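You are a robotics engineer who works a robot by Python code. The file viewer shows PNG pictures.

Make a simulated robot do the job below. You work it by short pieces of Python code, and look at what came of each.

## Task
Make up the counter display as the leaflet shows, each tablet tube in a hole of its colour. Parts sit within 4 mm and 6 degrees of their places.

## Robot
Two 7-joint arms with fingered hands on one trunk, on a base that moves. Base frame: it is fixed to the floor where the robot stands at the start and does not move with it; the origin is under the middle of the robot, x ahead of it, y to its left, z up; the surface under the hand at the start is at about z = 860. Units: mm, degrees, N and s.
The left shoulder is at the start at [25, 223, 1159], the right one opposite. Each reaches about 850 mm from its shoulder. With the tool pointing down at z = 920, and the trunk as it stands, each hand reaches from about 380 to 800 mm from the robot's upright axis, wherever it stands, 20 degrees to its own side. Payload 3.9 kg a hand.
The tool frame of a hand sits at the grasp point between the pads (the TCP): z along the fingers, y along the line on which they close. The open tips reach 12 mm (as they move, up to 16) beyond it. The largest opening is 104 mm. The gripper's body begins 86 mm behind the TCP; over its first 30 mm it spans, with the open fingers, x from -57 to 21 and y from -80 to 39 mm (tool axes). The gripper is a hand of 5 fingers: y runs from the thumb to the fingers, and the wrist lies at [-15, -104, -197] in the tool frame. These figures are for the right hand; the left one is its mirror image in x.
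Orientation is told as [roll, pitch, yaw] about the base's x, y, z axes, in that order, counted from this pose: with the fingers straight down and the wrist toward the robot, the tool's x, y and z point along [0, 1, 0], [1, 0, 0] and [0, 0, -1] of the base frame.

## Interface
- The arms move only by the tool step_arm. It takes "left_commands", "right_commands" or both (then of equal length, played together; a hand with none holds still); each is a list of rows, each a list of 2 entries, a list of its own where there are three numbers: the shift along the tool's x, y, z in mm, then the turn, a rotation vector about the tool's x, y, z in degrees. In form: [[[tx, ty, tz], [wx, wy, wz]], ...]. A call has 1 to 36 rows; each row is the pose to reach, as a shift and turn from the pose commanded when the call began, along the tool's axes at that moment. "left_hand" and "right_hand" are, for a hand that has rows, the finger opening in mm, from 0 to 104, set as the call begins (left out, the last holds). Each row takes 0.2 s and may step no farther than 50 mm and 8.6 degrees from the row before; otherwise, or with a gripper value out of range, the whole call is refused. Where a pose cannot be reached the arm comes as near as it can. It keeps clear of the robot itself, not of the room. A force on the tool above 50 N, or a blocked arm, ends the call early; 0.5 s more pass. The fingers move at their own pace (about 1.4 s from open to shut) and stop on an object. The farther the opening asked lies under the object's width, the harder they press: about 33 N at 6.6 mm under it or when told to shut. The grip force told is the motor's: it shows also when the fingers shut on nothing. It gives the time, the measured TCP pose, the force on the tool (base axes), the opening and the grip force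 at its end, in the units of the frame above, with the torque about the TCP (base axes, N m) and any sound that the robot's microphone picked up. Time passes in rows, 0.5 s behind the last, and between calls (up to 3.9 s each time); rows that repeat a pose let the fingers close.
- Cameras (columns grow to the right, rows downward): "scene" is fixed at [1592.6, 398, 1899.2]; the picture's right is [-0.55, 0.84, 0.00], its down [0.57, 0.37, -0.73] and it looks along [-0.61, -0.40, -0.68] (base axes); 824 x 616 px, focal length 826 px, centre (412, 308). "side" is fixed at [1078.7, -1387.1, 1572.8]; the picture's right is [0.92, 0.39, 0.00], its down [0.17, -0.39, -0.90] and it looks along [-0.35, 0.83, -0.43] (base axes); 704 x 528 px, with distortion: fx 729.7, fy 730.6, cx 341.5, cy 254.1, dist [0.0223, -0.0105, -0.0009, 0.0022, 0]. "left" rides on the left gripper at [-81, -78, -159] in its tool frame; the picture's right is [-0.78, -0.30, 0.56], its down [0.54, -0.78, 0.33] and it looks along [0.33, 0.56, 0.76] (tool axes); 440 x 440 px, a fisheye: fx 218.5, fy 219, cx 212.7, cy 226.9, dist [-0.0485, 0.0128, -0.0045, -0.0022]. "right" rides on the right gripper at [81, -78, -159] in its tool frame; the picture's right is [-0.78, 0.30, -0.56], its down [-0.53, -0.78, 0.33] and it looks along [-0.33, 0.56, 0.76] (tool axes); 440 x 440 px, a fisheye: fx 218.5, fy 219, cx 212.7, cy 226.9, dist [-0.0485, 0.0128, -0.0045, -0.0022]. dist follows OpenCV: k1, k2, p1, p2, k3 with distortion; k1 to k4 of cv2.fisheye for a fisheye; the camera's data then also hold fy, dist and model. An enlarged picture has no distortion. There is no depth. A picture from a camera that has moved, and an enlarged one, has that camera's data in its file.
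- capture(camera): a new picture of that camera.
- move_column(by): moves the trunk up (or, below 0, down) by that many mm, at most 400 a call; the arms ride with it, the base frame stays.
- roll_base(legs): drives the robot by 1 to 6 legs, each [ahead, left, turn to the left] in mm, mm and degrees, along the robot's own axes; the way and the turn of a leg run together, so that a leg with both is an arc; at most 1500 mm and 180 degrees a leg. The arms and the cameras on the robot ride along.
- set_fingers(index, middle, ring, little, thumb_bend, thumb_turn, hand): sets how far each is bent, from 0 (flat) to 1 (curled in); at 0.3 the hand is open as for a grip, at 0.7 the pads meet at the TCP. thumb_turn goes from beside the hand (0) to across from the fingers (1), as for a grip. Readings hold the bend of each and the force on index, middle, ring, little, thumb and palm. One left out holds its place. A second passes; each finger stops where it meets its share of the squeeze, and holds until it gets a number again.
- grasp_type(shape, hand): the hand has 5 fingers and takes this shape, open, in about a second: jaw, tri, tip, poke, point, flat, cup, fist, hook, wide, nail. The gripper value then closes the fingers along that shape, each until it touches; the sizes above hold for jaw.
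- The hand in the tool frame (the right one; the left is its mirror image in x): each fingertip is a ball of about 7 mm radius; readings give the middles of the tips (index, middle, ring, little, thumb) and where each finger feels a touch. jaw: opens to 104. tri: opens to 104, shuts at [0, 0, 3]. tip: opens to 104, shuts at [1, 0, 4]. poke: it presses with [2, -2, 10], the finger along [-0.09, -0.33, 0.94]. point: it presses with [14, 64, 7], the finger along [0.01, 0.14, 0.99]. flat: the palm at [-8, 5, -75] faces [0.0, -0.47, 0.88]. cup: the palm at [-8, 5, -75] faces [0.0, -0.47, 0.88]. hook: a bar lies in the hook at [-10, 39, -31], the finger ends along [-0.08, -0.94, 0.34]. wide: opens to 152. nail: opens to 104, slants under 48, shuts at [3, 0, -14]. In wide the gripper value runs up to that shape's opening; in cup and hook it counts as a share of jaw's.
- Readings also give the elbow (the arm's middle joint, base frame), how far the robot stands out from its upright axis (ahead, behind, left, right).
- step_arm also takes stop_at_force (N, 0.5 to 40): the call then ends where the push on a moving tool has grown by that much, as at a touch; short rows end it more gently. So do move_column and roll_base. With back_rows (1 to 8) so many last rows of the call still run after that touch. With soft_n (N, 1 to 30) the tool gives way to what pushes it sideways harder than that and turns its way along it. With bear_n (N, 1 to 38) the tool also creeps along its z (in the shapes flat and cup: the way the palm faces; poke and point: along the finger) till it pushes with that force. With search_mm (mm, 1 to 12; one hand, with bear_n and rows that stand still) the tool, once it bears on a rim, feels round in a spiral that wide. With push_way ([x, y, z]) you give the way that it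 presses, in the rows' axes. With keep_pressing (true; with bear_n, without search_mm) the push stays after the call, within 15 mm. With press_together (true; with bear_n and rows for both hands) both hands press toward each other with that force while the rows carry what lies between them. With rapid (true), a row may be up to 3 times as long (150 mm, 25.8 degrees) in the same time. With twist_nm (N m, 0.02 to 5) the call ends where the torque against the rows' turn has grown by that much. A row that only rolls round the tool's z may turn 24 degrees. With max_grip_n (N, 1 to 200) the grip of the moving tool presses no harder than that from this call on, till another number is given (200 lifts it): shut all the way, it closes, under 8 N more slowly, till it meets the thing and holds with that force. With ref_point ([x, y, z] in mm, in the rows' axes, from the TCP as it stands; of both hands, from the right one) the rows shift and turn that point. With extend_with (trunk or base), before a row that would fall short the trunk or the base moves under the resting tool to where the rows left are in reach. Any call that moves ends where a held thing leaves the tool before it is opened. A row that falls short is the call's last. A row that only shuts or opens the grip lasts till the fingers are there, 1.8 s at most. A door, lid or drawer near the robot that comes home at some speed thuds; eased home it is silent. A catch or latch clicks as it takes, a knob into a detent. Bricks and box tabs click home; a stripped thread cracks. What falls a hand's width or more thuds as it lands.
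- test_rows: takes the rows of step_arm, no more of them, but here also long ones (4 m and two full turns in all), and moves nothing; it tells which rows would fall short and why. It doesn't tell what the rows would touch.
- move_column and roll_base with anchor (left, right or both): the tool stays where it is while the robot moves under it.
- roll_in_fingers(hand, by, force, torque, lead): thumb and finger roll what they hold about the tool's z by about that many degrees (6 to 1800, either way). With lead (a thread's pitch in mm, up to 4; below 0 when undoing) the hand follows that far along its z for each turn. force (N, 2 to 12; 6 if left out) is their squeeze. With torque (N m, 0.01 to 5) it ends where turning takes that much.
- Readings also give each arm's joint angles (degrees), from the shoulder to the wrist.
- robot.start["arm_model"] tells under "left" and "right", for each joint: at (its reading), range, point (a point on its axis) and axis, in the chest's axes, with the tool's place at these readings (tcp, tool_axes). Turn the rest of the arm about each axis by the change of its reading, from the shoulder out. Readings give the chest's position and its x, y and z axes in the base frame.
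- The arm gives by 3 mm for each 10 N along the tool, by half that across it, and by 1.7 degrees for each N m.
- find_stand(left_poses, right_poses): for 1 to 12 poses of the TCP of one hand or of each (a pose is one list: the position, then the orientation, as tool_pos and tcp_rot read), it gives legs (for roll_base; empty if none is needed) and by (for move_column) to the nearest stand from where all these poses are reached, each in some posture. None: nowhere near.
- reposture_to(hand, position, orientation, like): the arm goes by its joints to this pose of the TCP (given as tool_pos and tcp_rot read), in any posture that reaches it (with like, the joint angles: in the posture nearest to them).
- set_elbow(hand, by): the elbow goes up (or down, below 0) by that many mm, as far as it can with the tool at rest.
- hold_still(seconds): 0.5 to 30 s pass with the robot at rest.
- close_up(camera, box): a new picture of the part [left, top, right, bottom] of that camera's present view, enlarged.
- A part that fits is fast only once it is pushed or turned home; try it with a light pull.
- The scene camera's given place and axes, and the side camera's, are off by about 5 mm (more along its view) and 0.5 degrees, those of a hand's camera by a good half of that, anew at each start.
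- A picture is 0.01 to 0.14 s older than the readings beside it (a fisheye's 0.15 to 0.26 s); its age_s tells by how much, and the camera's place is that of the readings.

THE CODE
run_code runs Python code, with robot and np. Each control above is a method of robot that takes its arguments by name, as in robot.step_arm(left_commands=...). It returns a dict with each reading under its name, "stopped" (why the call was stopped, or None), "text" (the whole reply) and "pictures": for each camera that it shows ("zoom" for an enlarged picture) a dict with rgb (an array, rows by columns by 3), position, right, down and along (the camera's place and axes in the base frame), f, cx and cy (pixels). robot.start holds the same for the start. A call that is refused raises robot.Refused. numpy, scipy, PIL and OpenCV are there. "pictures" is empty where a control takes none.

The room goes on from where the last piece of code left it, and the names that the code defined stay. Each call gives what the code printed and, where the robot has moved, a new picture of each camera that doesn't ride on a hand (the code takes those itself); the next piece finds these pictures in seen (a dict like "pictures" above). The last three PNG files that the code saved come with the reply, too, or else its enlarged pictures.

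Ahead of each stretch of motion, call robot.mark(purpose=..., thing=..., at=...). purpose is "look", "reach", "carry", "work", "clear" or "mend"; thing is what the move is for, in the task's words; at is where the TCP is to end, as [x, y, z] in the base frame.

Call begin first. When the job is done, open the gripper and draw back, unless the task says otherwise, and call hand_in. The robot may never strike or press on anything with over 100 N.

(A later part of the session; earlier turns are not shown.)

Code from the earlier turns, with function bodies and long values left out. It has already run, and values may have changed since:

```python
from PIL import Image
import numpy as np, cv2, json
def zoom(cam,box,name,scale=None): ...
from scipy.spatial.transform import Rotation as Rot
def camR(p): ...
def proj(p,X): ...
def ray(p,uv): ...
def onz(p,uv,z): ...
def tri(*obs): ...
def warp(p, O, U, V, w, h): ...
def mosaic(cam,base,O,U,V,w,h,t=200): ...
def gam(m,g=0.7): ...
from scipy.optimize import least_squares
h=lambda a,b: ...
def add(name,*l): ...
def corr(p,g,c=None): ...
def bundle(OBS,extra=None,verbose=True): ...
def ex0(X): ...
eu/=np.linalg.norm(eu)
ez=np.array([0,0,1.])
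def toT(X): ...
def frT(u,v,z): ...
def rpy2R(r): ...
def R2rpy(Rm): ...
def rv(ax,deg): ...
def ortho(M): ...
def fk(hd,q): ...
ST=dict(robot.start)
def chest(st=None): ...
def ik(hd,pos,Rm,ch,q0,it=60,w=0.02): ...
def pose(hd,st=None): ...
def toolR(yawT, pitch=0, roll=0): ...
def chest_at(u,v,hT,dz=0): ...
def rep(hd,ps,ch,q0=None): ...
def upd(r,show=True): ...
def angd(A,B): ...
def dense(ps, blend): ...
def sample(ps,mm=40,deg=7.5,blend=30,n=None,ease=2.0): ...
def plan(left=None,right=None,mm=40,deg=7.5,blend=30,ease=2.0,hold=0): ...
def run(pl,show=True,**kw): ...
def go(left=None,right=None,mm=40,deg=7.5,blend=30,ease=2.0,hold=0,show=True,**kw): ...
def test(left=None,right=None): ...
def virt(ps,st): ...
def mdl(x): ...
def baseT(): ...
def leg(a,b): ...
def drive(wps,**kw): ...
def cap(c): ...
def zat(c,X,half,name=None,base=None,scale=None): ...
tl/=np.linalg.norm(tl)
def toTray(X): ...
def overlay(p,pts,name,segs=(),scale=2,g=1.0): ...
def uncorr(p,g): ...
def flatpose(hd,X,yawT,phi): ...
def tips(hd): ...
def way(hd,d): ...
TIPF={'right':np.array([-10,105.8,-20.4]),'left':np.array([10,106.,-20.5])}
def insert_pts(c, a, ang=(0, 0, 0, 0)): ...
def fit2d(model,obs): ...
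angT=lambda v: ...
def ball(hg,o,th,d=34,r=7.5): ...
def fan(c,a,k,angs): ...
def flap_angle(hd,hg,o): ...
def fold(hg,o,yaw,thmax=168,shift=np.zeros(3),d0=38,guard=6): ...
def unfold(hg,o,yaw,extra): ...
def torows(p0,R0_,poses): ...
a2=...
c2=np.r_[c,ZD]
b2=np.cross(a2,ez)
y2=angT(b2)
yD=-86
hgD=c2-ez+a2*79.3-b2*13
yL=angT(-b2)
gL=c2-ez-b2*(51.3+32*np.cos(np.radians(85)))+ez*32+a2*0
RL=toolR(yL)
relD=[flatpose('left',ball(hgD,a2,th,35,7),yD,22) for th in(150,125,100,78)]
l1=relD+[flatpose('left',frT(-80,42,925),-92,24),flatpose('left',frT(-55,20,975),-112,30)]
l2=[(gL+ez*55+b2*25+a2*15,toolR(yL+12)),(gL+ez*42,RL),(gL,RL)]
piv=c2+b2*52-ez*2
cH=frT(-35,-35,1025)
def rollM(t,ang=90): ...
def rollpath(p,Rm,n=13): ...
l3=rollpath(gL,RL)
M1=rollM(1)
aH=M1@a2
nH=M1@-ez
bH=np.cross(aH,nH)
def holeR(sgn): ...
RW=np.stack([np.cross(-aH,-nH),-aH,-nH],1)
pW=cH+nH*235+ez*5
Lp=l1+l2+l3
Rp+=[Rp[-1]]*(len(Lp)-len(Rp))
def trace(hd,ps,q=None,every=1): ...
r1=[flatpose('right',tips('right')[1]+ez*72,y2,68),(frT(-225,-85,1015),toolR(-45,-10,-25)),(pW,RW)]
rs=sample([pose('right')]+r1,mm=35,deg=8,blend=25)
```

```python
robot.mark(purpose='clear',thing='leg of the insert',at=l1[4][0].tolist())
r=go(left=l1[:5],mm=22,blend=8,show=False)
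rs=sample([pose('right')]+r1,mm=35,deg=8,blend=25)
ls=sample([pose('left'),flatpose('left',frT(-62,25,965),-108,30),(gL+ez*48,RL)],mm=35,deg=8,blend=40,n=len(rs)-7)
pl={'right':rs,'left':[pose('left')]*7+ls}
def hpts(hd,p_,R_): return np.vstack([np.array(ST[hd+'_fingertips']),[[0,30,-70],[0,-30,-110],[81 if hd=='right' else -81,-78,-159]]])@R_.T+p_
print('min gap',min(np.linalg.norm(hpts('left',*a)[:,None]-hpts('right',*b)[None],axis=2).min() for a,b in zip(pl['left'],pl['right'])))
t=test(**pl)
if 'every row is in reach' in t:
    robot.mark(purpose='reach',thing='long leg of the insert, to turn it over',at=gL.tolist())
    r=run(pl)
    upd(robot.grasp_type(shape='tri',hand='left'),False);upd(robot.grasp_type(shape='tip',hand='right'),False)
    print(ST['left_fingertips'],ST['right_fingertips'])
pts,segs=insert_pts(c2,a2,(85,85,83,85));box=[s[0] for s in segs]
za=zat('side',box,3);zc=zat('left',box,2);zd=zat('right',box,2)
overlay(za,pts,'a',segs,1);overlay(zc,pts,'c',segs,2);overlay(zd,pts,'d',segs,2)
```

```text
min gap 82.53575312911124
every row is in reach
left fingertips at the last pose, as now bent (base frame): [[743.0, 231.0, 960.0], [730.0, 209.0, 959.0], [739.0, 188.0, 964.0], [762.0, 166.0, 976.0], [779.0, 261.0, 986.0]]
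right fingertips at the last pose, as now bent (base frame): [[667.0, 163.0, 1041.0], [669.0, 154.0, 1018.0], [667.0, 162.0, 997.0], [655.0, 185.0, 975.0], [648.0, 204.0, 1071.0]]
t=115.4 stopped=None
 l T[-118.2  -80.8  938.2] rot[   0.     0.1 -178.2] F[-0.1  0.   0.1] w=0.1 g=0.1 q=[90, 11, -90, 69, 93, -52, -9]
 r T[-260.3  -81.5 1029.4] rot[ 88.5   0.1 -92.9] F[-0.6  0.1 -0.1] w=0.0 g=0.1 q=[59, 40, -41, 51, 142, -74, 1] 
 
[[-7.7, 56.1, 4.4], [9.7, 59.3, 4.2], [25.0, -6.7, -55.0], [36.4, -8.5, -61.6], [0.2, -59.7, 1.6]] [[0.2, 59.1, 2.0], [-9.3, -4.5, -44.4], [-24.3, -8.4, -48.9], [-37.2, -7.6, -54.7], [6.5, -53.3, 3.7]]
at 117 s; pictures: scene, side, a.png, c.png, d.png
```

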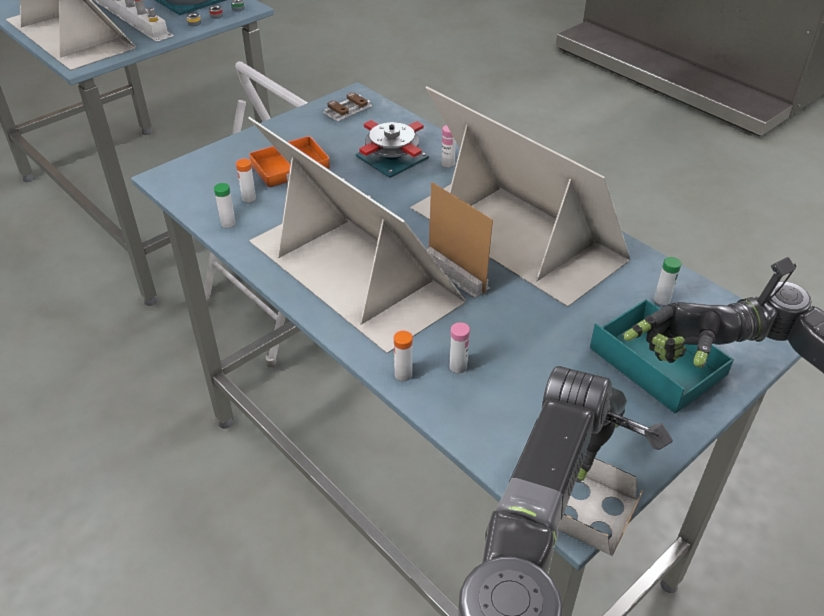

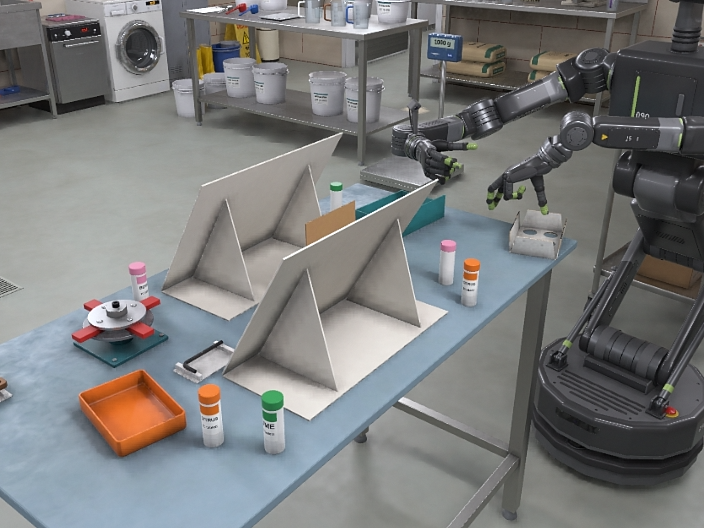

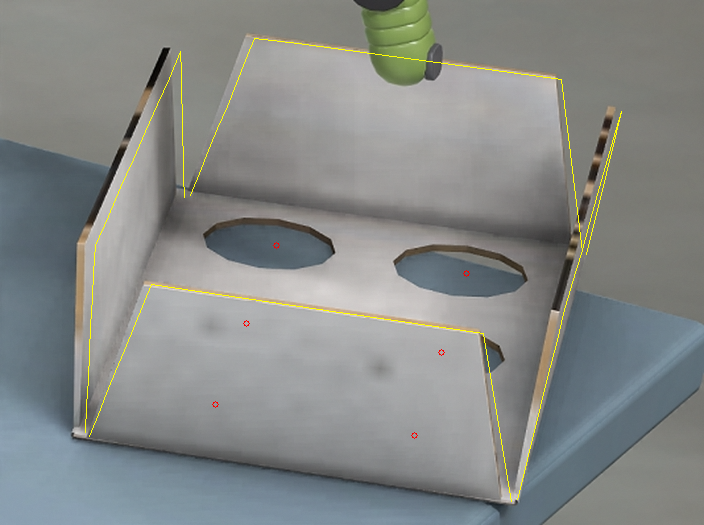

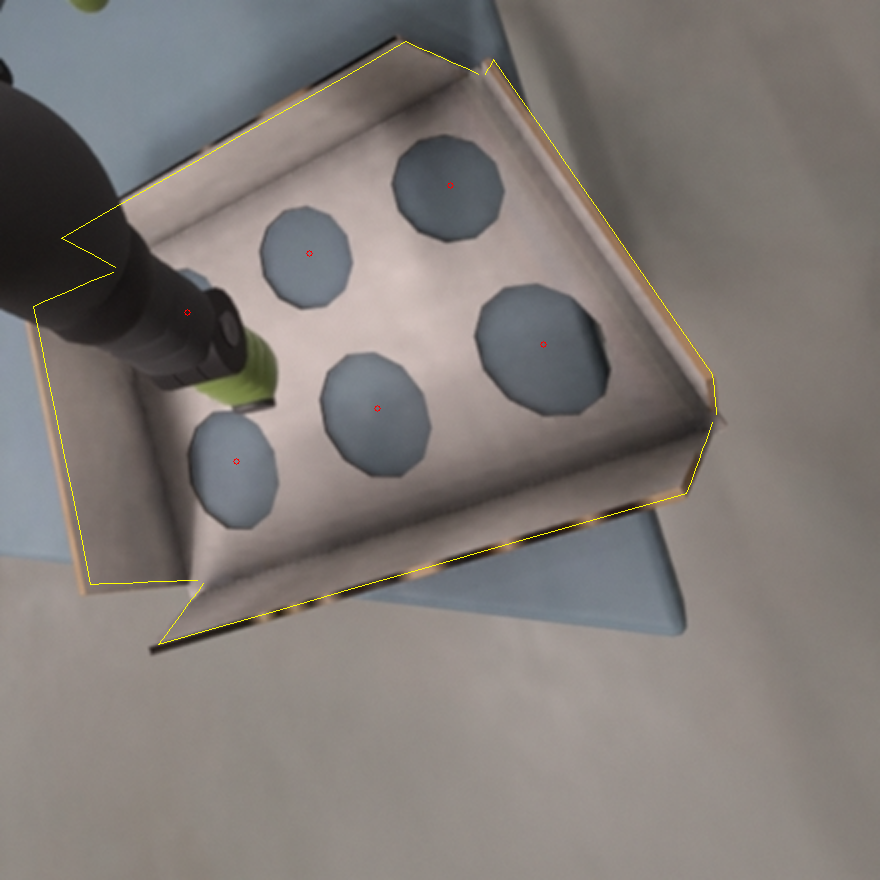

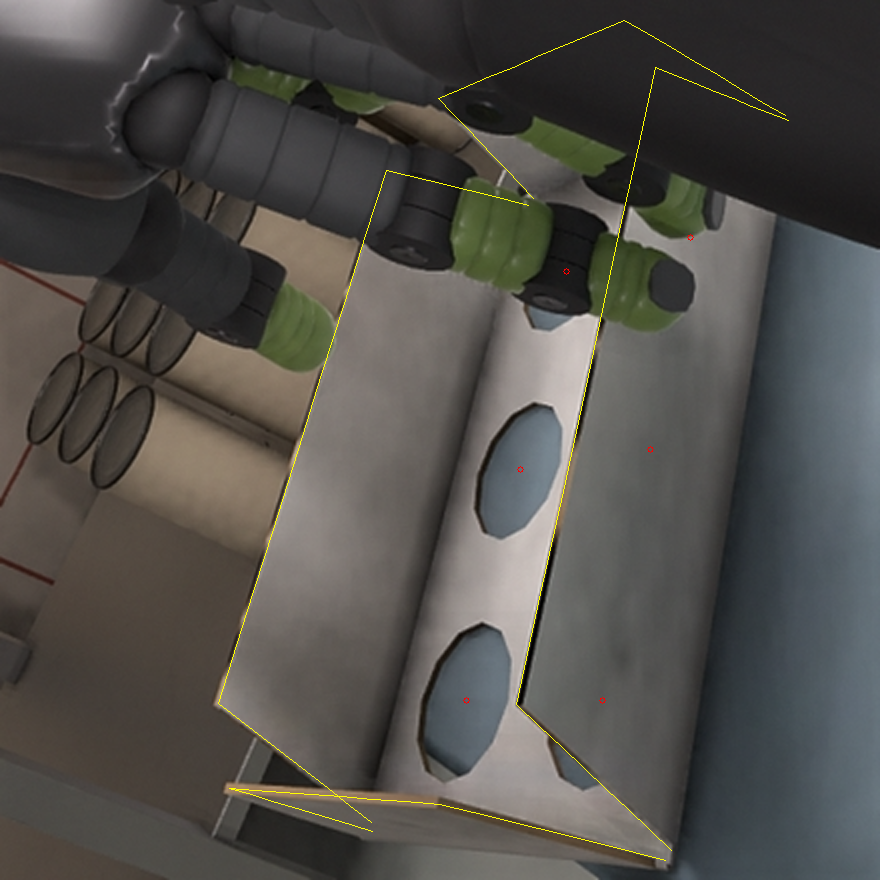

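```python
RL=toolR(yL+5);gL=c2-ez-b2*54.5+ez*32.5
r=go(left=[(gL+ez*22,RL),(gL,RL)],mm=12,left_hand=34,show=False)
print(toT(pose('left')[0]),toT(gL),ST['left_fingertips'],ST['left_finger forces'])
r=run({'left':[(gL,RL)]*8},left_hand=0,max_grip_n=12)
print(ST['left_fingertips'],ST['left_finger forces'])
za=zat('side',box,6);zc=zat('left',box,2);zd=zat('right',box,2)
overlay(za,pts,'a',segs,1);overlay(zc,pts,'c',segs,2);overlay(zd,pts,'d',segs,2)
```

```text
[-115.7  -82.   894.3] [-117.6  -81.2  892.8] [[-9.0, 22.8, 4.3], [9.3, 22.6, 4.1], [25.0, -6.7, -55.0], [35.9, -8.1, -62.8], [-0.6, -22.2, 2.9]] [0.0, 0.0, 0.0, 0.1, 0.1, 0.0]
t=121.1 stopped=None
 l T[-118.6  -80.8  892.2] rot[   0.1    0.1 -172.7] F[-0.3  0.3  0.8] w=0.1 g=11.3 q=[87, 11, -93, 70, 85, -47, 0]
 r T[-260.4  -81.5 1029.4] rot[ 88.5   0.1 -92.9] F[ 0.1 -0.4 -0.4] w=100.0 g=0.1 q=[59, 40, -41, 51, 142, -74, 1] 
 
[[-7.5, 6.1, 3.6], [7.2, 4.1, 3.7], [24.2, -7.2, -59.9], [35.8, -8.5, -65.8], [-1.4, -6.8, 2.6]] [4.8, 5.9, 0.0, 0.0, 10.8, 0.0]
at 121 s; pictures: scene, side, a.png, c.png, d.png
```

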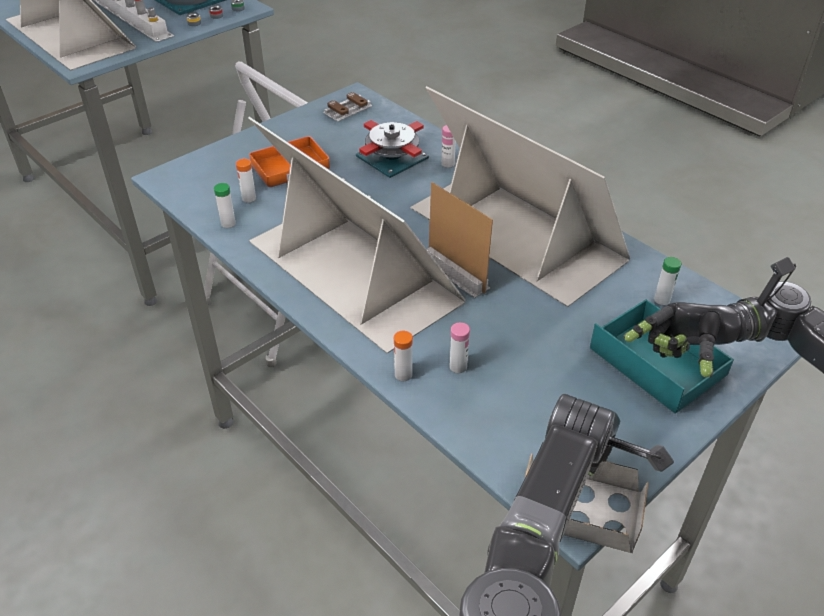

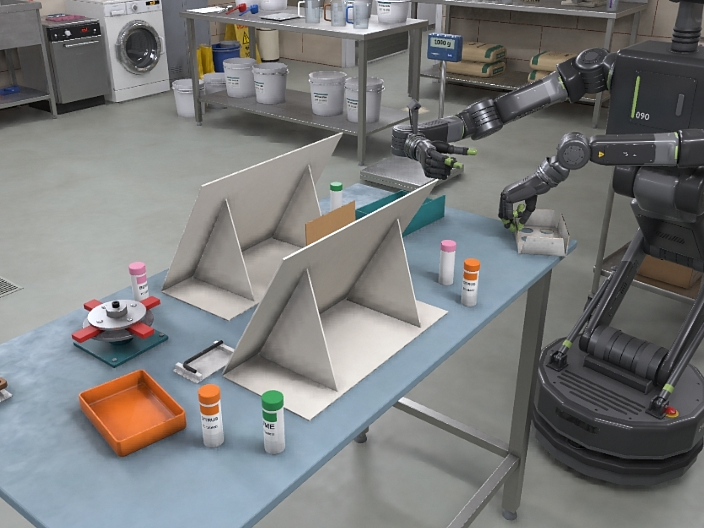

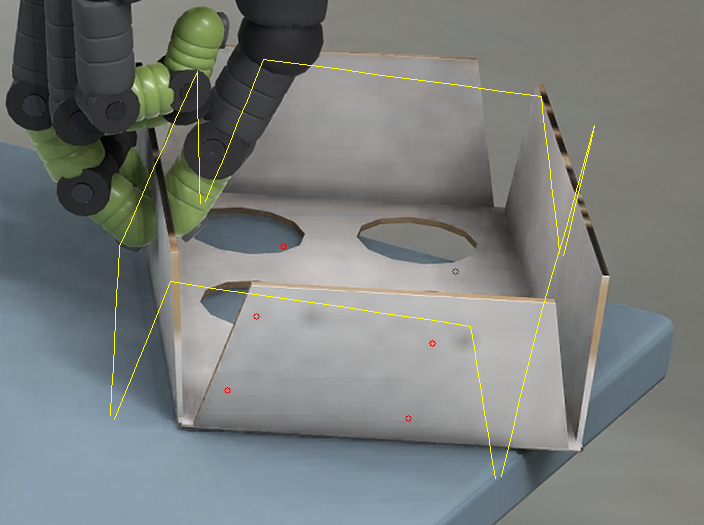

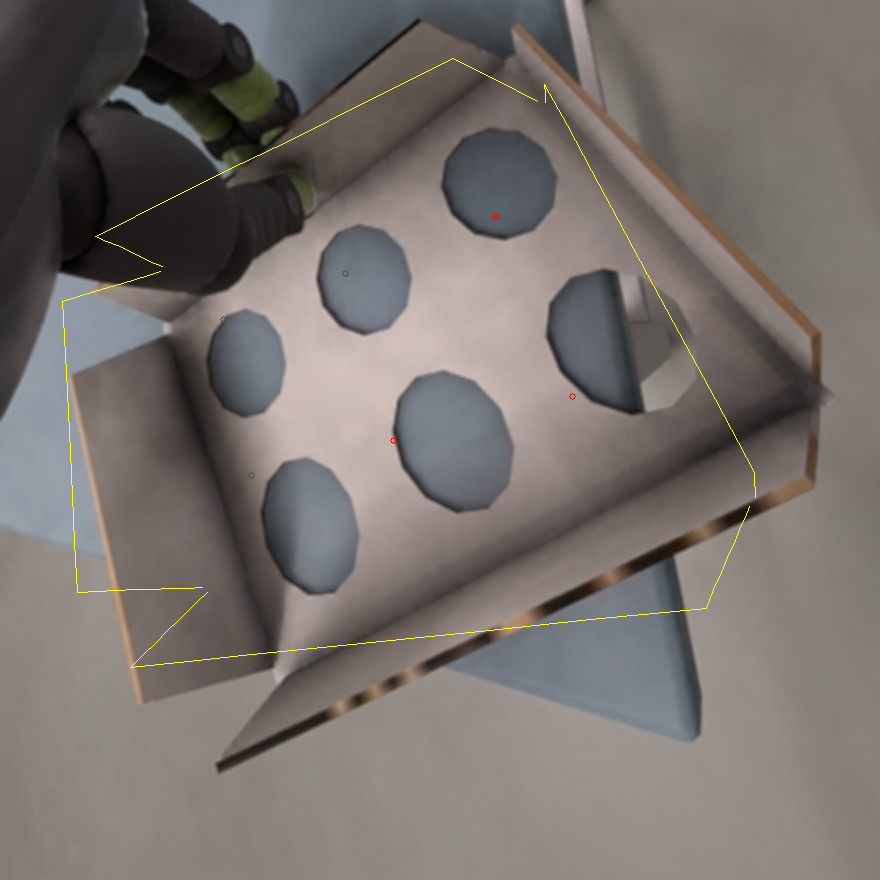

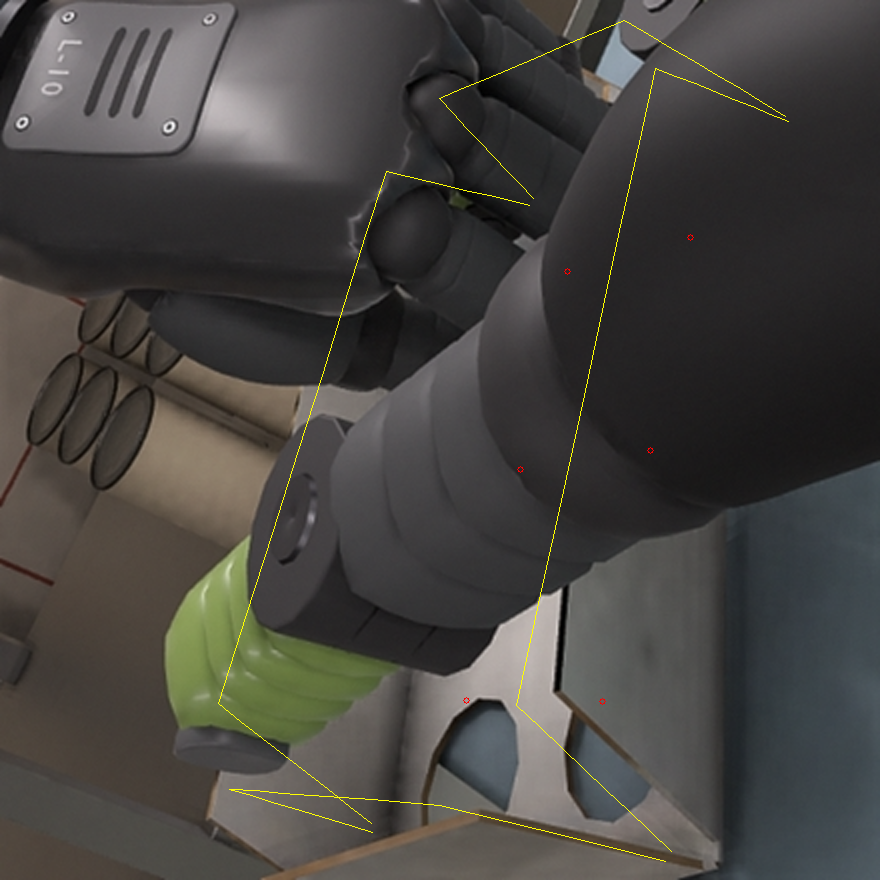

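```python
def fitpose(obs,c0,R0_,prior=None):
    # obs: (picture, model point, uv); model axes: columns of R
    def f(x):
        Rm=R0_@Rot.from_rotvec(x[3:]).as_matrix();r=[]
        for p,m,uv in obs:
            o,d=ray(p,uv);w=x[:3]+Rm@np.array(m,float)-o;r.extend(w-d*(w@d))
        if prior: r.extend(prior(x[:3],Rm))
        return r
    s=least_squares(f,np.r_[c0,0,0,0]);e=np.linalg.norm(s.fun[:3*len(obs)].reshape(-1,3),axis=1)
    return s.x[:3],R0_@Rot.from_rotvec(s.x[3:]).as_matrix(),e
# insert axes: x=a, y=b, z=print normal (down now); origin in the sheet's middle
ob=[(zc,(m[0],m[1],-.5),h(*uv)) for m,uv in[((52,-24),(499,183)),((0,-24),(364,280)),((-52,-24),(246,363)),((52,24),(623,341)),((0,24),(453,441)),((-52,24),(310,526))]]
ob+=[(za,(52,24,-.5),(417,241))]
cI,RI,e=fitpose(ob,c2,np.stack([a2,b2,-ez],1));print(toT(cI),angT(RI[:,0]),RI[2],e)
a3=RI[:,0].copy();a3[2]=0;a3/=np.linalg.norm(a3);b3=np.cross(a3,ez)
pg,Rg=pose('left');piv=cI+b3*52
def rollM(t): return rv(ez,(100-angT(a3))*t)@rv(a3,88*t)
M1=rollM(1);off=cH-(piv+M1@(cI-piv));l3=[]
for t in np.linspace(0,1,15)[1:]:
    M=rollM(t);l3.append((piv+M@(pg-piv)+off*t**1.3,M@Rg))
pl=plan(left=l3,mm=25,deg=6,blend=5,ease=3);trace('left',pl['left'],every=4);t=test(**pl)
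```

```text
[-65.6 -52.8 862.4] 120.95937713051573 [-0.  0. -1.] [0.3 0.4 0.4 1.6 0.9 0.2 2.3]
0 [ 87.  12. -93.  72.  84. -46.   1.] 0 0 tcp [-118.1  -79.5  896.9] elbow [ 263.5   74.4 1122.1] wrist [ -10.2  -51.8 1090.9]
4 [ 84.  26. -88.  91.  76. -28.   2.] 0 0 tcp [-107.   -64.1  952. ] elbow [ 342.8   85.3 1110.9] wrist [  58.7  -19.1 1095.4]
8 [ 74.  37. -79. 101. 102. -11. -33.] 0 0 tcp [ -81.   -46.4 1009.7] elbow [ 406.3  117.1 1072.9] wrist [ 127.9   -2.6 1076.8]
12 [ 41.  30. -38. 101. 129. -30. -81.] 0 0 tcp [ -44.1  -32.7 1056.5] elbow [386.3 189.7 938.5] wrist [ 177.2   -6.3 1036.9]
16 [ 31.  19. -21.  94. 143. -48. -98.] 0 0 tcp [ -10.   -27.2 1084.6] elbow [338.2 224.7 891.5] wrist [194.8 -21.5 994.5]
17 [ 31.  18. -21.  94. 144. -49. -99.] 0 0 tcp [  -8.3  -27.  1085.8] elbow [335.7 225.7 890.2] wrist [195.  -22.4 992.4]
every row is in reach
left fingertips at the last pose, as now bent (base frame): [[952.0, 256.0, 1090.0], [951.0, 240.0, 1091.0], [1013.0, 216.0, 1085.0], [1018.0, 204.0, 1085.0], [953.0, 247.0, 1078.0]]
at 121 s; pictures: scene, side
```

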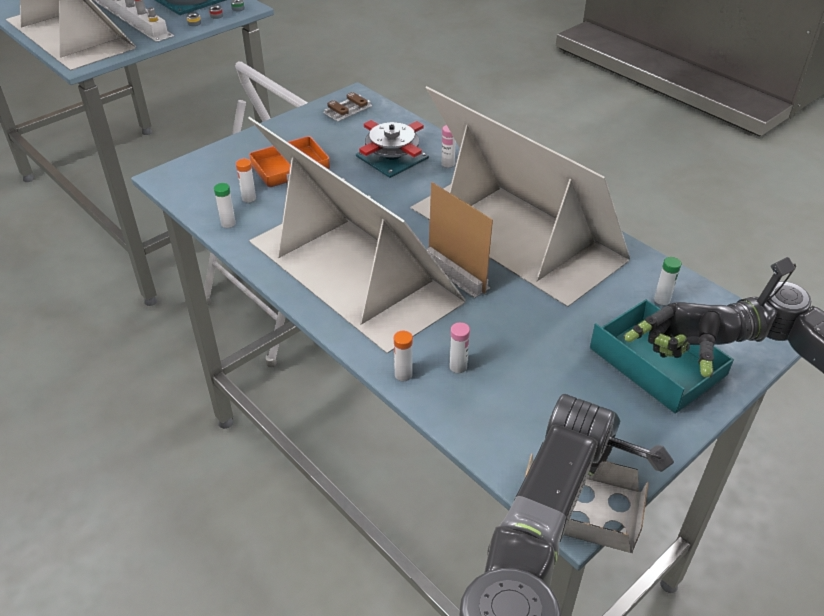

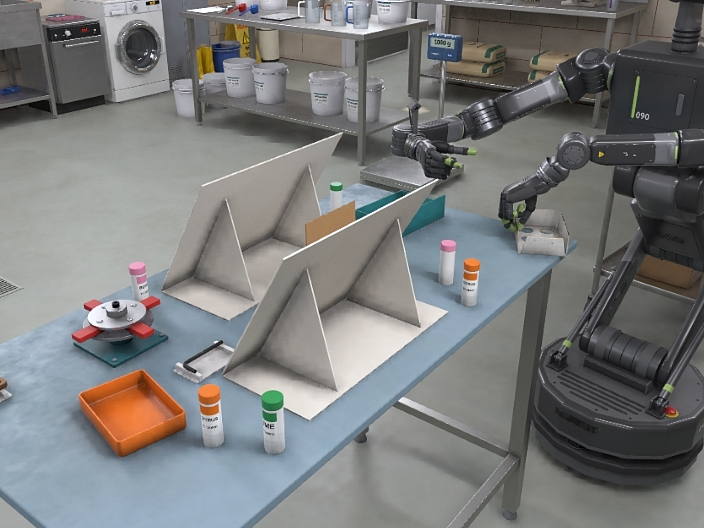

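```python
cH=frT(-85,-85,1020);off=cH-(piv+M1@(cI-piv));l3=[]
for t in np.linspace(0,1,15)[1:]:
    M=rollM(t);l3.append((piv+M@(pg-piv)+off*t**1.3,M@Rg))
pl=plan(left=l3,mm=25,deg=6,blend=5,ease=3);t=test(**pl)
if 'every row is in reach' in t:
    robot.mark(purpose='carry',thing='folded insert: turn it over',at=l3[-1][0].tolist())
    r=run(pl);print(ST['left_fingertips'],ST['left_finger forces'])
def box_segs(c,Rm,ang=85):
    segs=[];a,b,n=Rm.T
    for o,t,D_,w0,w1 in[(a,b,79.3,50,38.8),(b,a,51.3,77.5,66.6),(-a,b,79.3,50,38.8),(-b,a,51.3,77.5,66.6)]:
        hg=c+o*D_;e=hg+45*(o*np.cos(np.radians(ang))-n*np.sin(np.radians(ang)))
        segs+=[(hg+t*w0,e+t*w1),(e+t*w1,e-t*w1),(e-t*w1,hg-t*w0),(hg-t*w0,hg+t*w0)]
    return [c+a*i*52+b*j*24 for i in(-1,0,1) for j in(-1,1)],segs
RI2=M1@RI;pts,segs=box_segs(cH,RI2);box=[s[0] for s in segs]
za=zat('side',box,6);zc=zat('left',box,3);zd=zat('right',box,4)
overlay(za,pts,'a',segs,1);overlay(zc,pts,'c',segs,2);overlay(zd,pts,'d',segs,2)
```

```text
every row is in reach
left fingertips at the last pose, as now bent (base frame): [[891.0, 220.0, 1085.0], [890.0, 204.0, 1086.0], [952.0, 181.0, 1080.0], [957.0, 169.0, 1081.0], [892.0, 211.0, 1074.0]]
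t=125.1 stopped=None
 l T[ -58.8  -77.9 1080.5] rot[ 77.  -81.   98.2] F[ 1.1 -0.4 -0.1] w=0.1 g=12.2 q=[40, 9, -22, 77, 141, -54, -102]
 r T[-260.3  -81.4 1029.4] rot[ 88.5   0.1 -93. ] F[-0.7  0.8  0.1] w=100.0 g=0.1 q=[59, 40, -41, 50, 142, -75, 1] 
 
[[-7.5, 6.1, 3.6], [6.8, 3.5, 3.6], [25.3, -3.7, -66.3], [36.9, -5.4, -70.9], [-0.9, -7.5, 2.1]] [3.9, 7.1, 0.1, 0.0, 11.1, 0.0]
at 125 s; pictures: scene, side, a.png, c.png, d.png
```

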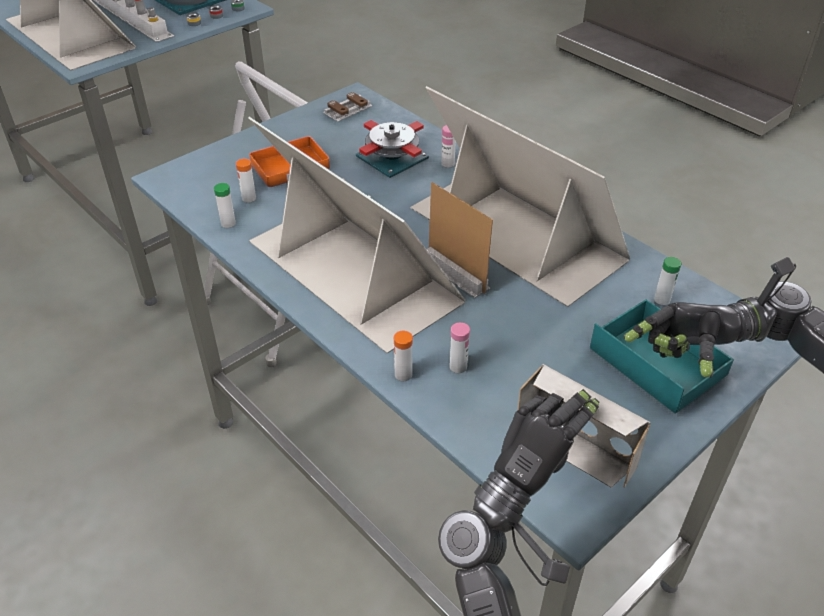

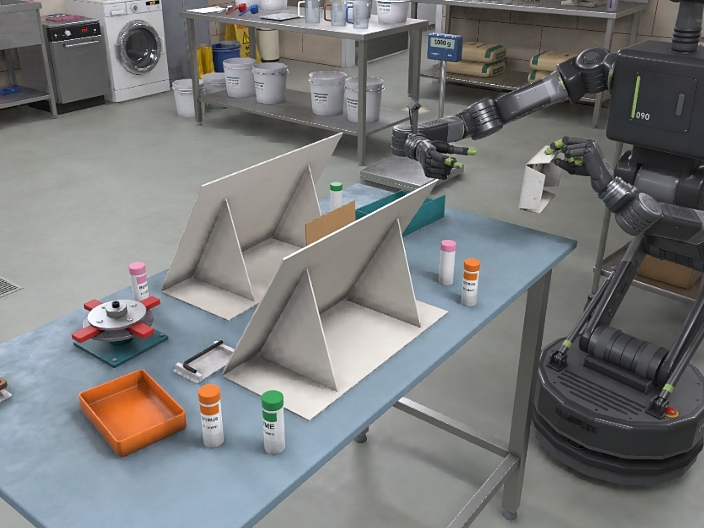

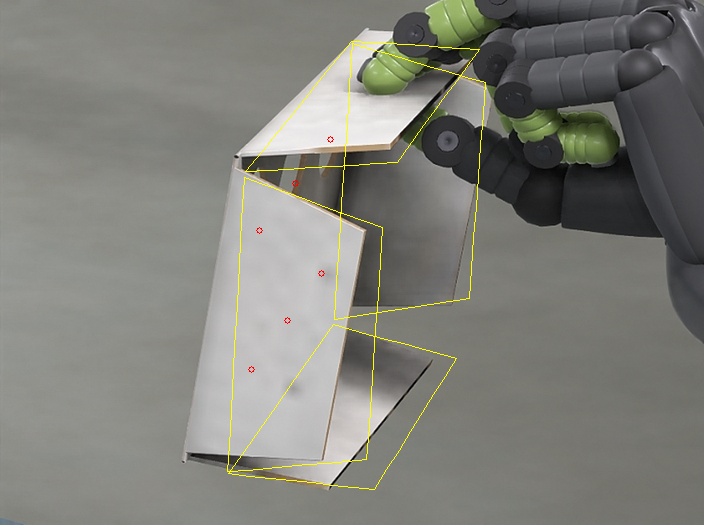

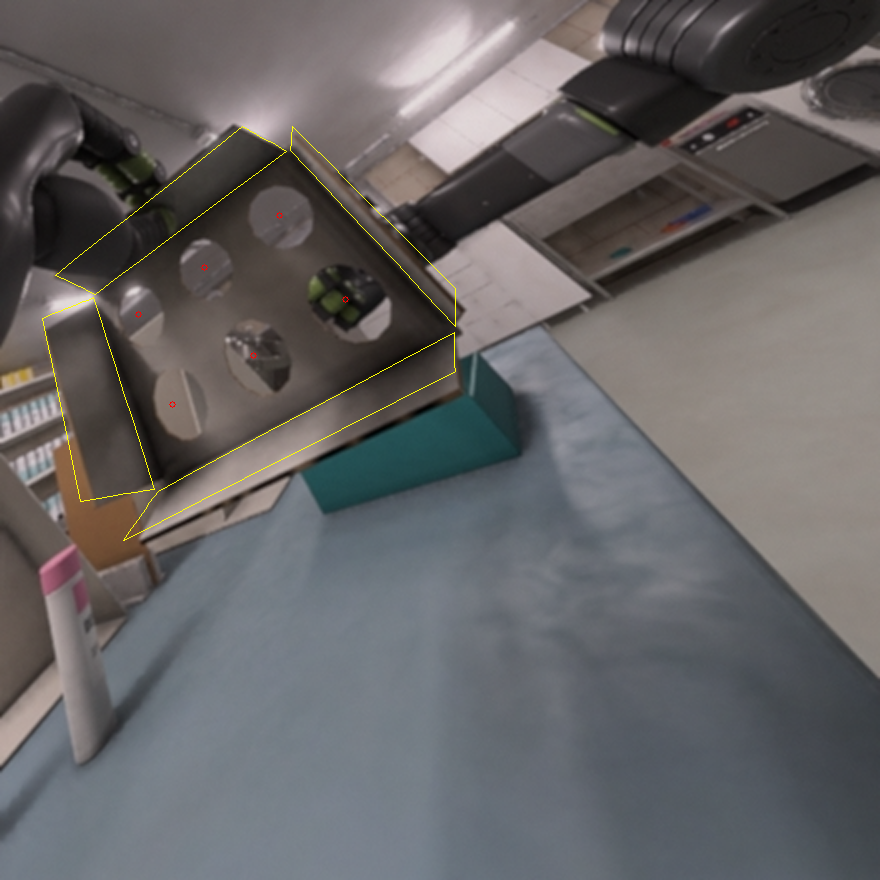

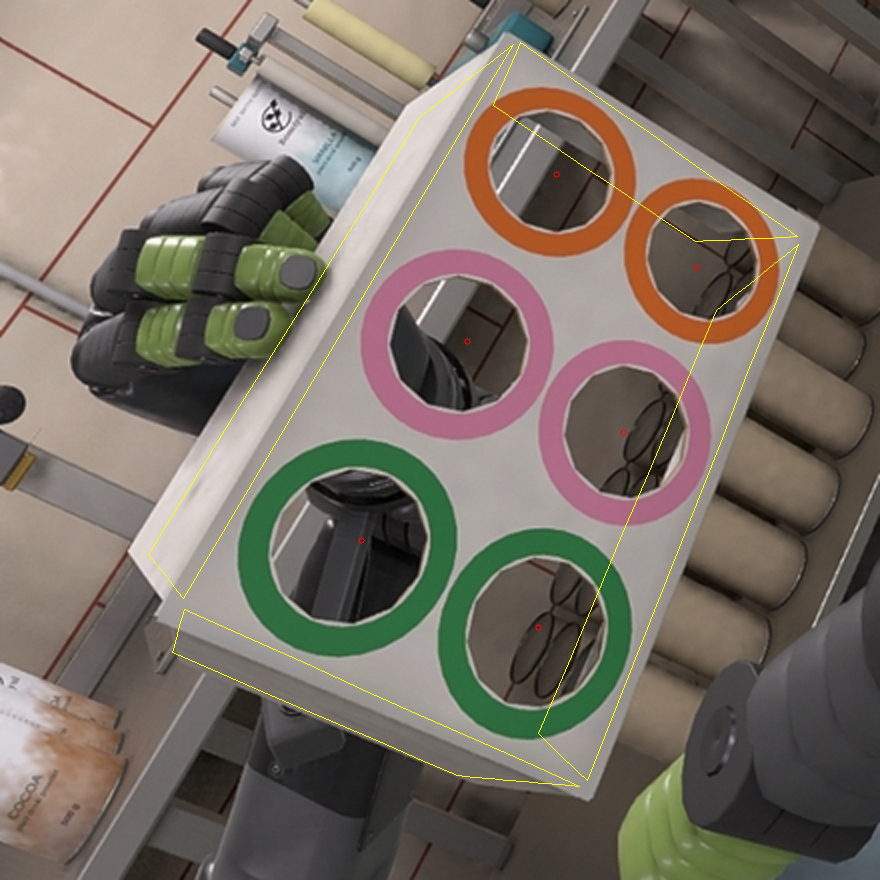

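```python
def ring_centres(p,c,Rm,zoff=1.0,rad=24):
    # centres of the printed rings from a straightened view
    s=.25;O=c+Rm[:,2]*zoff-Rm[:,0]*90-Rm[:,1]*62;im=warp(p,O,Rm[:,0]*s,Rm[:,1]*s,720,496);return im,O,s
ob=[(zd,(m[0],m[1],1),h(*uv)) for m,uv in[((-52,-24),(549,171)),((-52,24),(702,261)),((0,-24),(458,343)),((0,24),(625,432)),((52,-24),(348,546)),((52,24),(536,632))]]
ob+=[(zc,(m[0],m[1],0),h(*uv)) for m,uv in[((52,-24),(281,217)),((0,-24),(206,269)),((-52,-24),(141,313)),((52,24),(350,303)),((0,24),(258,357)),((-52,24),(180,403))]]
ob+=[(za,(-80,-52,0),(237,156)),(za,(-80,52,0),(184,458))]
print(np.linalg.det(RI2))
cI,RI3,e=fitpose(ob,cH,RI2);print(toT(cI),angT(RI3[:,0]),RI3[2]*57.3,e)
cR_,RR_,e=fitpose(ob[:6],cH,RI2);print('right only',toT(cR_),angT(RR_[:,0]),RR_[2]*57.3,e)
im,O,s=ring_centres(zd,cR_,RR_)
for i in(-1,0,1):
    for j in(-1,1): cv2.circle(im,(int((90+52*i)/s),int((62+24*j)/s)),int(16.5/s),(255,255,0),1)
Image.fromarray(im).save('a.png')
print(ST['right_fingertips'])
def holeR(Rm,sgn):
    y=-(Rm[:,0]*52+sgn*Rm[:,1]*24);y/=np.linalg.norm(y);z=-Rm[:,2];return np.stack([np.cross(y,z),y,z],1)
for sg in(1,-1):
    RH=holeR(RI3,sg);Rdown=np.stack([-tl,np.cross(ez,-tl),ez],1);Rf=Rdown@RI3.T@RH
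    print(sg,'y up %.2f'%RH[2,1],'final yaw',angT(Rf[:,1]))
    ps=sample([pose('right'),(cI+RI3[:,2]*50,RH),(cI-RI3[:,2]*3,RH)]);trace('right',ps,every=50);t=test(right=ps)
```

```text
1.0000000000000007
[ -84.   -83.8 1019.7] 94.72720819369553 [ -1.8 -57.2   2.7] [1.3 1.2 1.8 0.7 2.  0.4 2.  1.9 1.7 1.  1.7 2.8 1.6 2. ]
right only [ -89.8  -83.4 1022.4] 99.94056215711248 [ -0.4 -57.2   3. ] [0.2 0.2 0.2 0.1 0.  0.1]
[[0.2, 59.1, 2.0], [-9.6, -2.9, -46.8], [-25.6, -7.7, -54.4], [-36.3, -7.7, -62.4], [0.5, -59.7, 1.5]]
1 y up 0.45 final yaw 110.32086689648705
0 [ 56.  39. -39.  54. 143. -71.  -2.] 0 0 tcp [-244.9  -82.2 1028.5] elbow [-403.5  280.5 1015.4] wrist [-458.6  -17.6 1014. ]
6 [ 43.  26. -34.  73. 141. -48. -25.] 0 0 tcp [ -81.   -83.6 1019.6] elbow [-339.1  284.   941.8] wrist [-287.2  -13.4  968.8]
every row is in reach
right fingertips at the last pose, as now bent (base frame): [[864.0, 159.0, 1045.0], [822.0, 218.0, 1012.0], [813.0, 217.0, 996.0], [805.0, 213.0, 986.0], [878.0, 264.0, 993.0]]
-1 y up -0.39 final yaw 60.77058575882322
0 [ 57.  41. -42.  56. 141. -70.   5.] 0 0 tcp [-244.1  -82.2 1028.5] elbow [-410.   283.8 1021.8] wrist [-457.5  -15.5 1024.1]
6 [ 63.  42. -62.  86. 123. -37.  48.] 0 0 tcp [ -81.   -83.6 1019.6] elbow [-413.1  276.2 1038.7] wrist [-284.4    2.3 1055.7]
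every row is in reach
right fingertips at the last pose, as now bent (base frame): [[861.0, 158.0, 996.0], [824.0, 226.0, 1014.0], [817.0, 238.0, 1002.0], [810.0, 243.0, 992.0], [881.0, 265.0, 1042.0]]
at 125 s; pictures: scene, side, a.png
```

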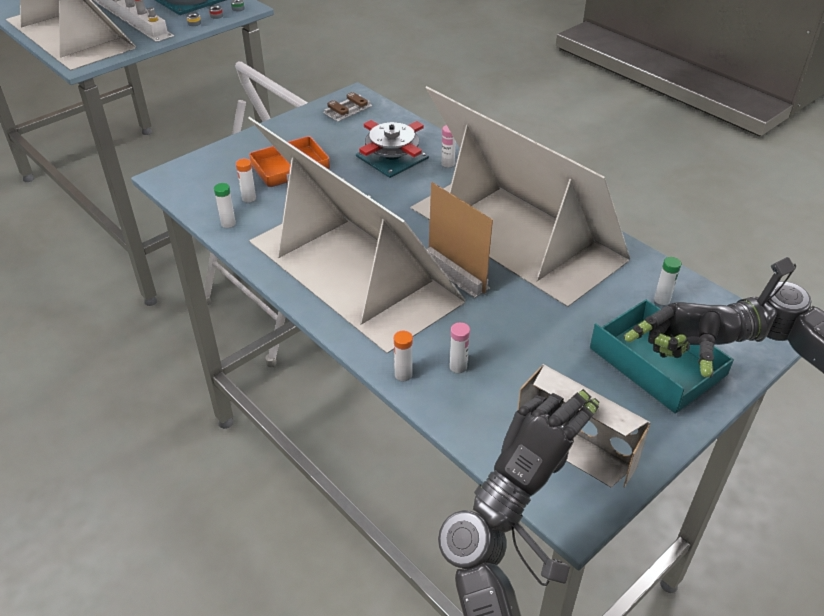

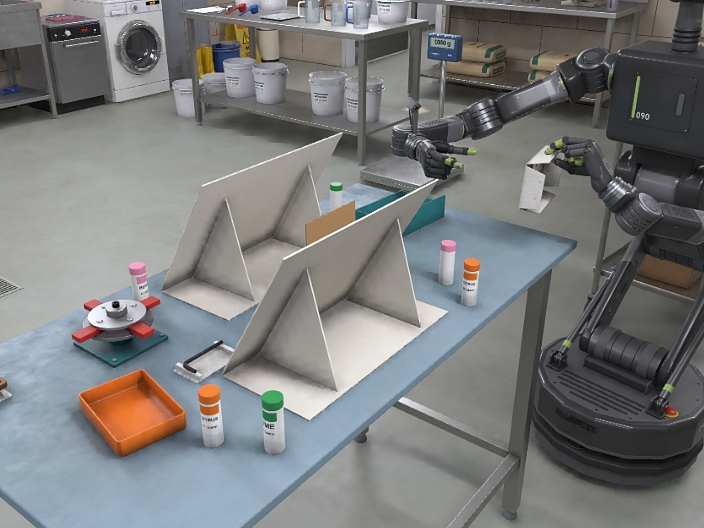

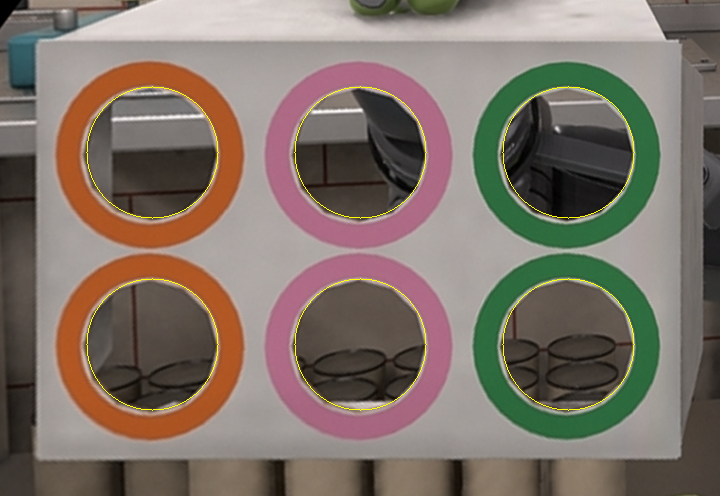

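```python
for sc in(1,1.005,1.01,1.015,1.02,1.025,1.03):
    o2=[(p,np.array(m)*[sc,sc,1],uv) for p,m,uv in ob]
    c_,R_,e=fitpose(o2[:12],cH,RI2);c6,R6,_=fitpose(o2[:6],cH,RI2);cl,Rl_,_=fitpose(o2[6:12],cH,RI2)
    print(sc,toT(c_),'%.1f'%angT(R_[:,0]),'rms %.2f'%np.sqrt((e**2).mean()),'R',toT(c6),'%.1f'%angT(R6[:,0]),'L',toT(cl),'%.1f'%angT(Rl_[:,0]))
zs=zat('scene',box,8);overlay(zs,box_segs(cR_,RR_)[0],'a',box_segs(cR_,RR_)[1],1)
overlay(za,[],'b',box_segs(cR_,RR_)[1],1)
```

```text
1 [ -84.2  -83.9 1019.5] 97.1 rms 1.44 R [ -89.8  -83.4 1022.4] 99.9 L [ -86.7  -84.8 1018.5] 98.7
1.005 [ -84.3  -84.  1019.5] 97.0 rms 1.45 R [ -88.1  -83.7 1021.9] 99.9 L [ -87.6  -85.3 1018.6] 98.7
1.01 [ -84.3  -84.  1019.5] 97.0 rms 1.48 R [ -86.4  -83.9 1021.5] 99.9 L [ -88.5  -85.8 1018.7] 98.7
1.015 [ -84.4  -84.  1019.6] 96.9 rms 1.55 R [ -84.7  -84.1 1021. ] 99.9 L [ -89.4  -86.3 1018.8] 98.7
1.02 [ -84.4  -84.  1019.6] 96.9 rms 1.64 R [ -83.   -84.4 1020.6] 99.9 L [ -90.3  -86.8 1018.9] 98.7
1.025 [ -84.4  -84.1 1019.6] 96.9 rms 1.76 R [ -81.4  -84.6 1020.1] 99.9 L [ -91.2  -87.3 1019. ] 98.7
1.03 [ -84.5  -84.1 1019.6] 96.8 rms 1.90 R [ -79.7  -84.8 1019.7] 99.9 L [ -92.1  -87.8 1019.2] 98.7
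at 125 s; pictures: a.png, b.png
```

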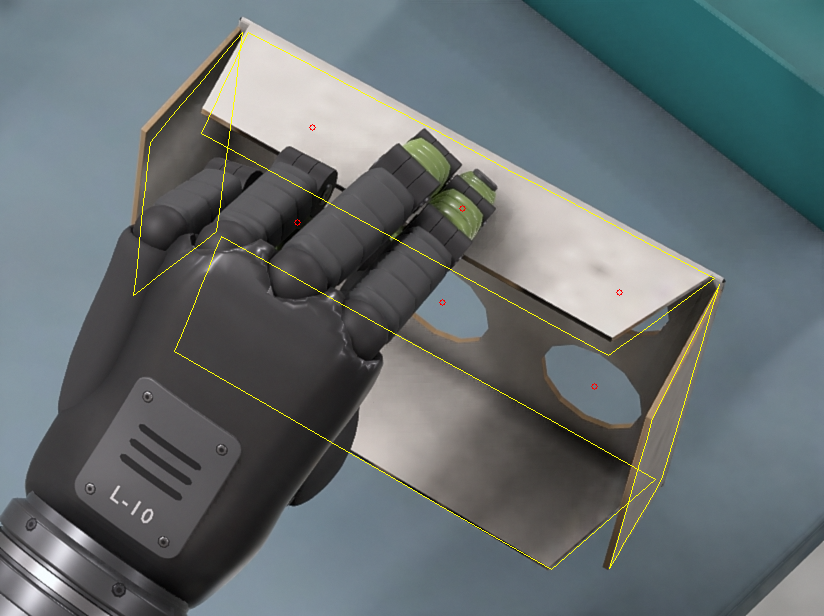

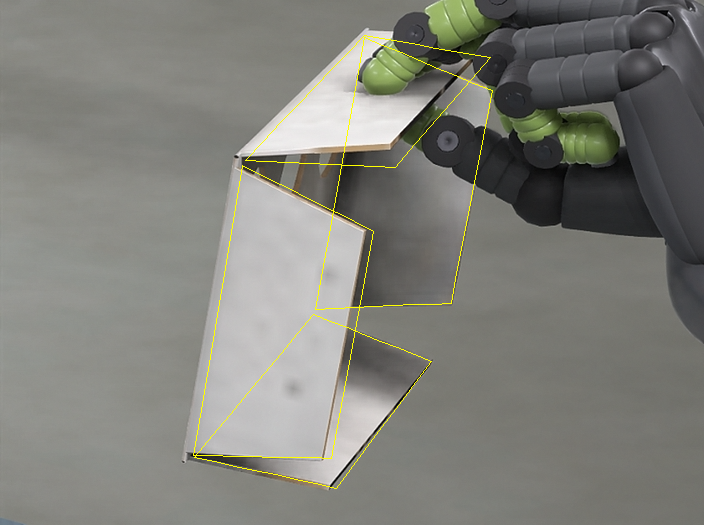

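```python
SC=1.005
cI,RI3,_=fitpose([(p,np.array(m)*[SC,SC,1],uv) for p,m,uv in ob[:6]],cH,RI2)
RH=holeR(RI3,-1)
robot.mark(purpose='reach',thing='folded insert: take it by two holes',at=(cI-RI3[:,2]*4).tolist())
r=go(right=[(cI+RI3[:,2]*70,RH),(cI+RI3[:,2]*28,RH)],mm=32,right_hand=100,max_grip_n=5)
print(ST['right_fingertips']);print([RI3.T@(t-cI) for t in tips('right')])
pts,segs=box_segs(cI,RI3)
zd=zat('right',pts,22);za=zat('side',box,10)
overlay(zd,pts+list(tips('right')[[0,4]]),'d',segs,2);overlay(za,tips('right')[[0,4]],'a',segs,1)
```

```text
t=127.7 stopped=None
 l T[ -58.5  -77.6 1080.9] rot[ 76.4 -81.1  98.8] F[ 0.4  0.1 -0.4] w=0.1 g=12.3 q=[39, 9, -22, 77, 141, -54, -102]
 r T[-117.5  -88.2 1023.1] rot[ 86.6  24.5 -95.8] F[-0.2 -0.3 -0.8] w=96.9 g=0.0 q=[63, 40, -56, 76, 127, -52, 41] 
 
[[-0.1, 57.6, 3.4], [-9.6, -2.9, -46.8], [-25.6, -7.7, -54.4], [-36.3, -7.7, -62.4], [0.4, -56.7, 2.2]]
[array([-51.6,  24.7,  26.1]), array([ 7. ,  7.7, 76.6]), array([18. , 20.2, 84.2]), array([22.5, 29.9, 92.3]), array([ 51.8, -23.9,  27.7])]
at 128 s; pictures: scene, side, d.png, a.png
```

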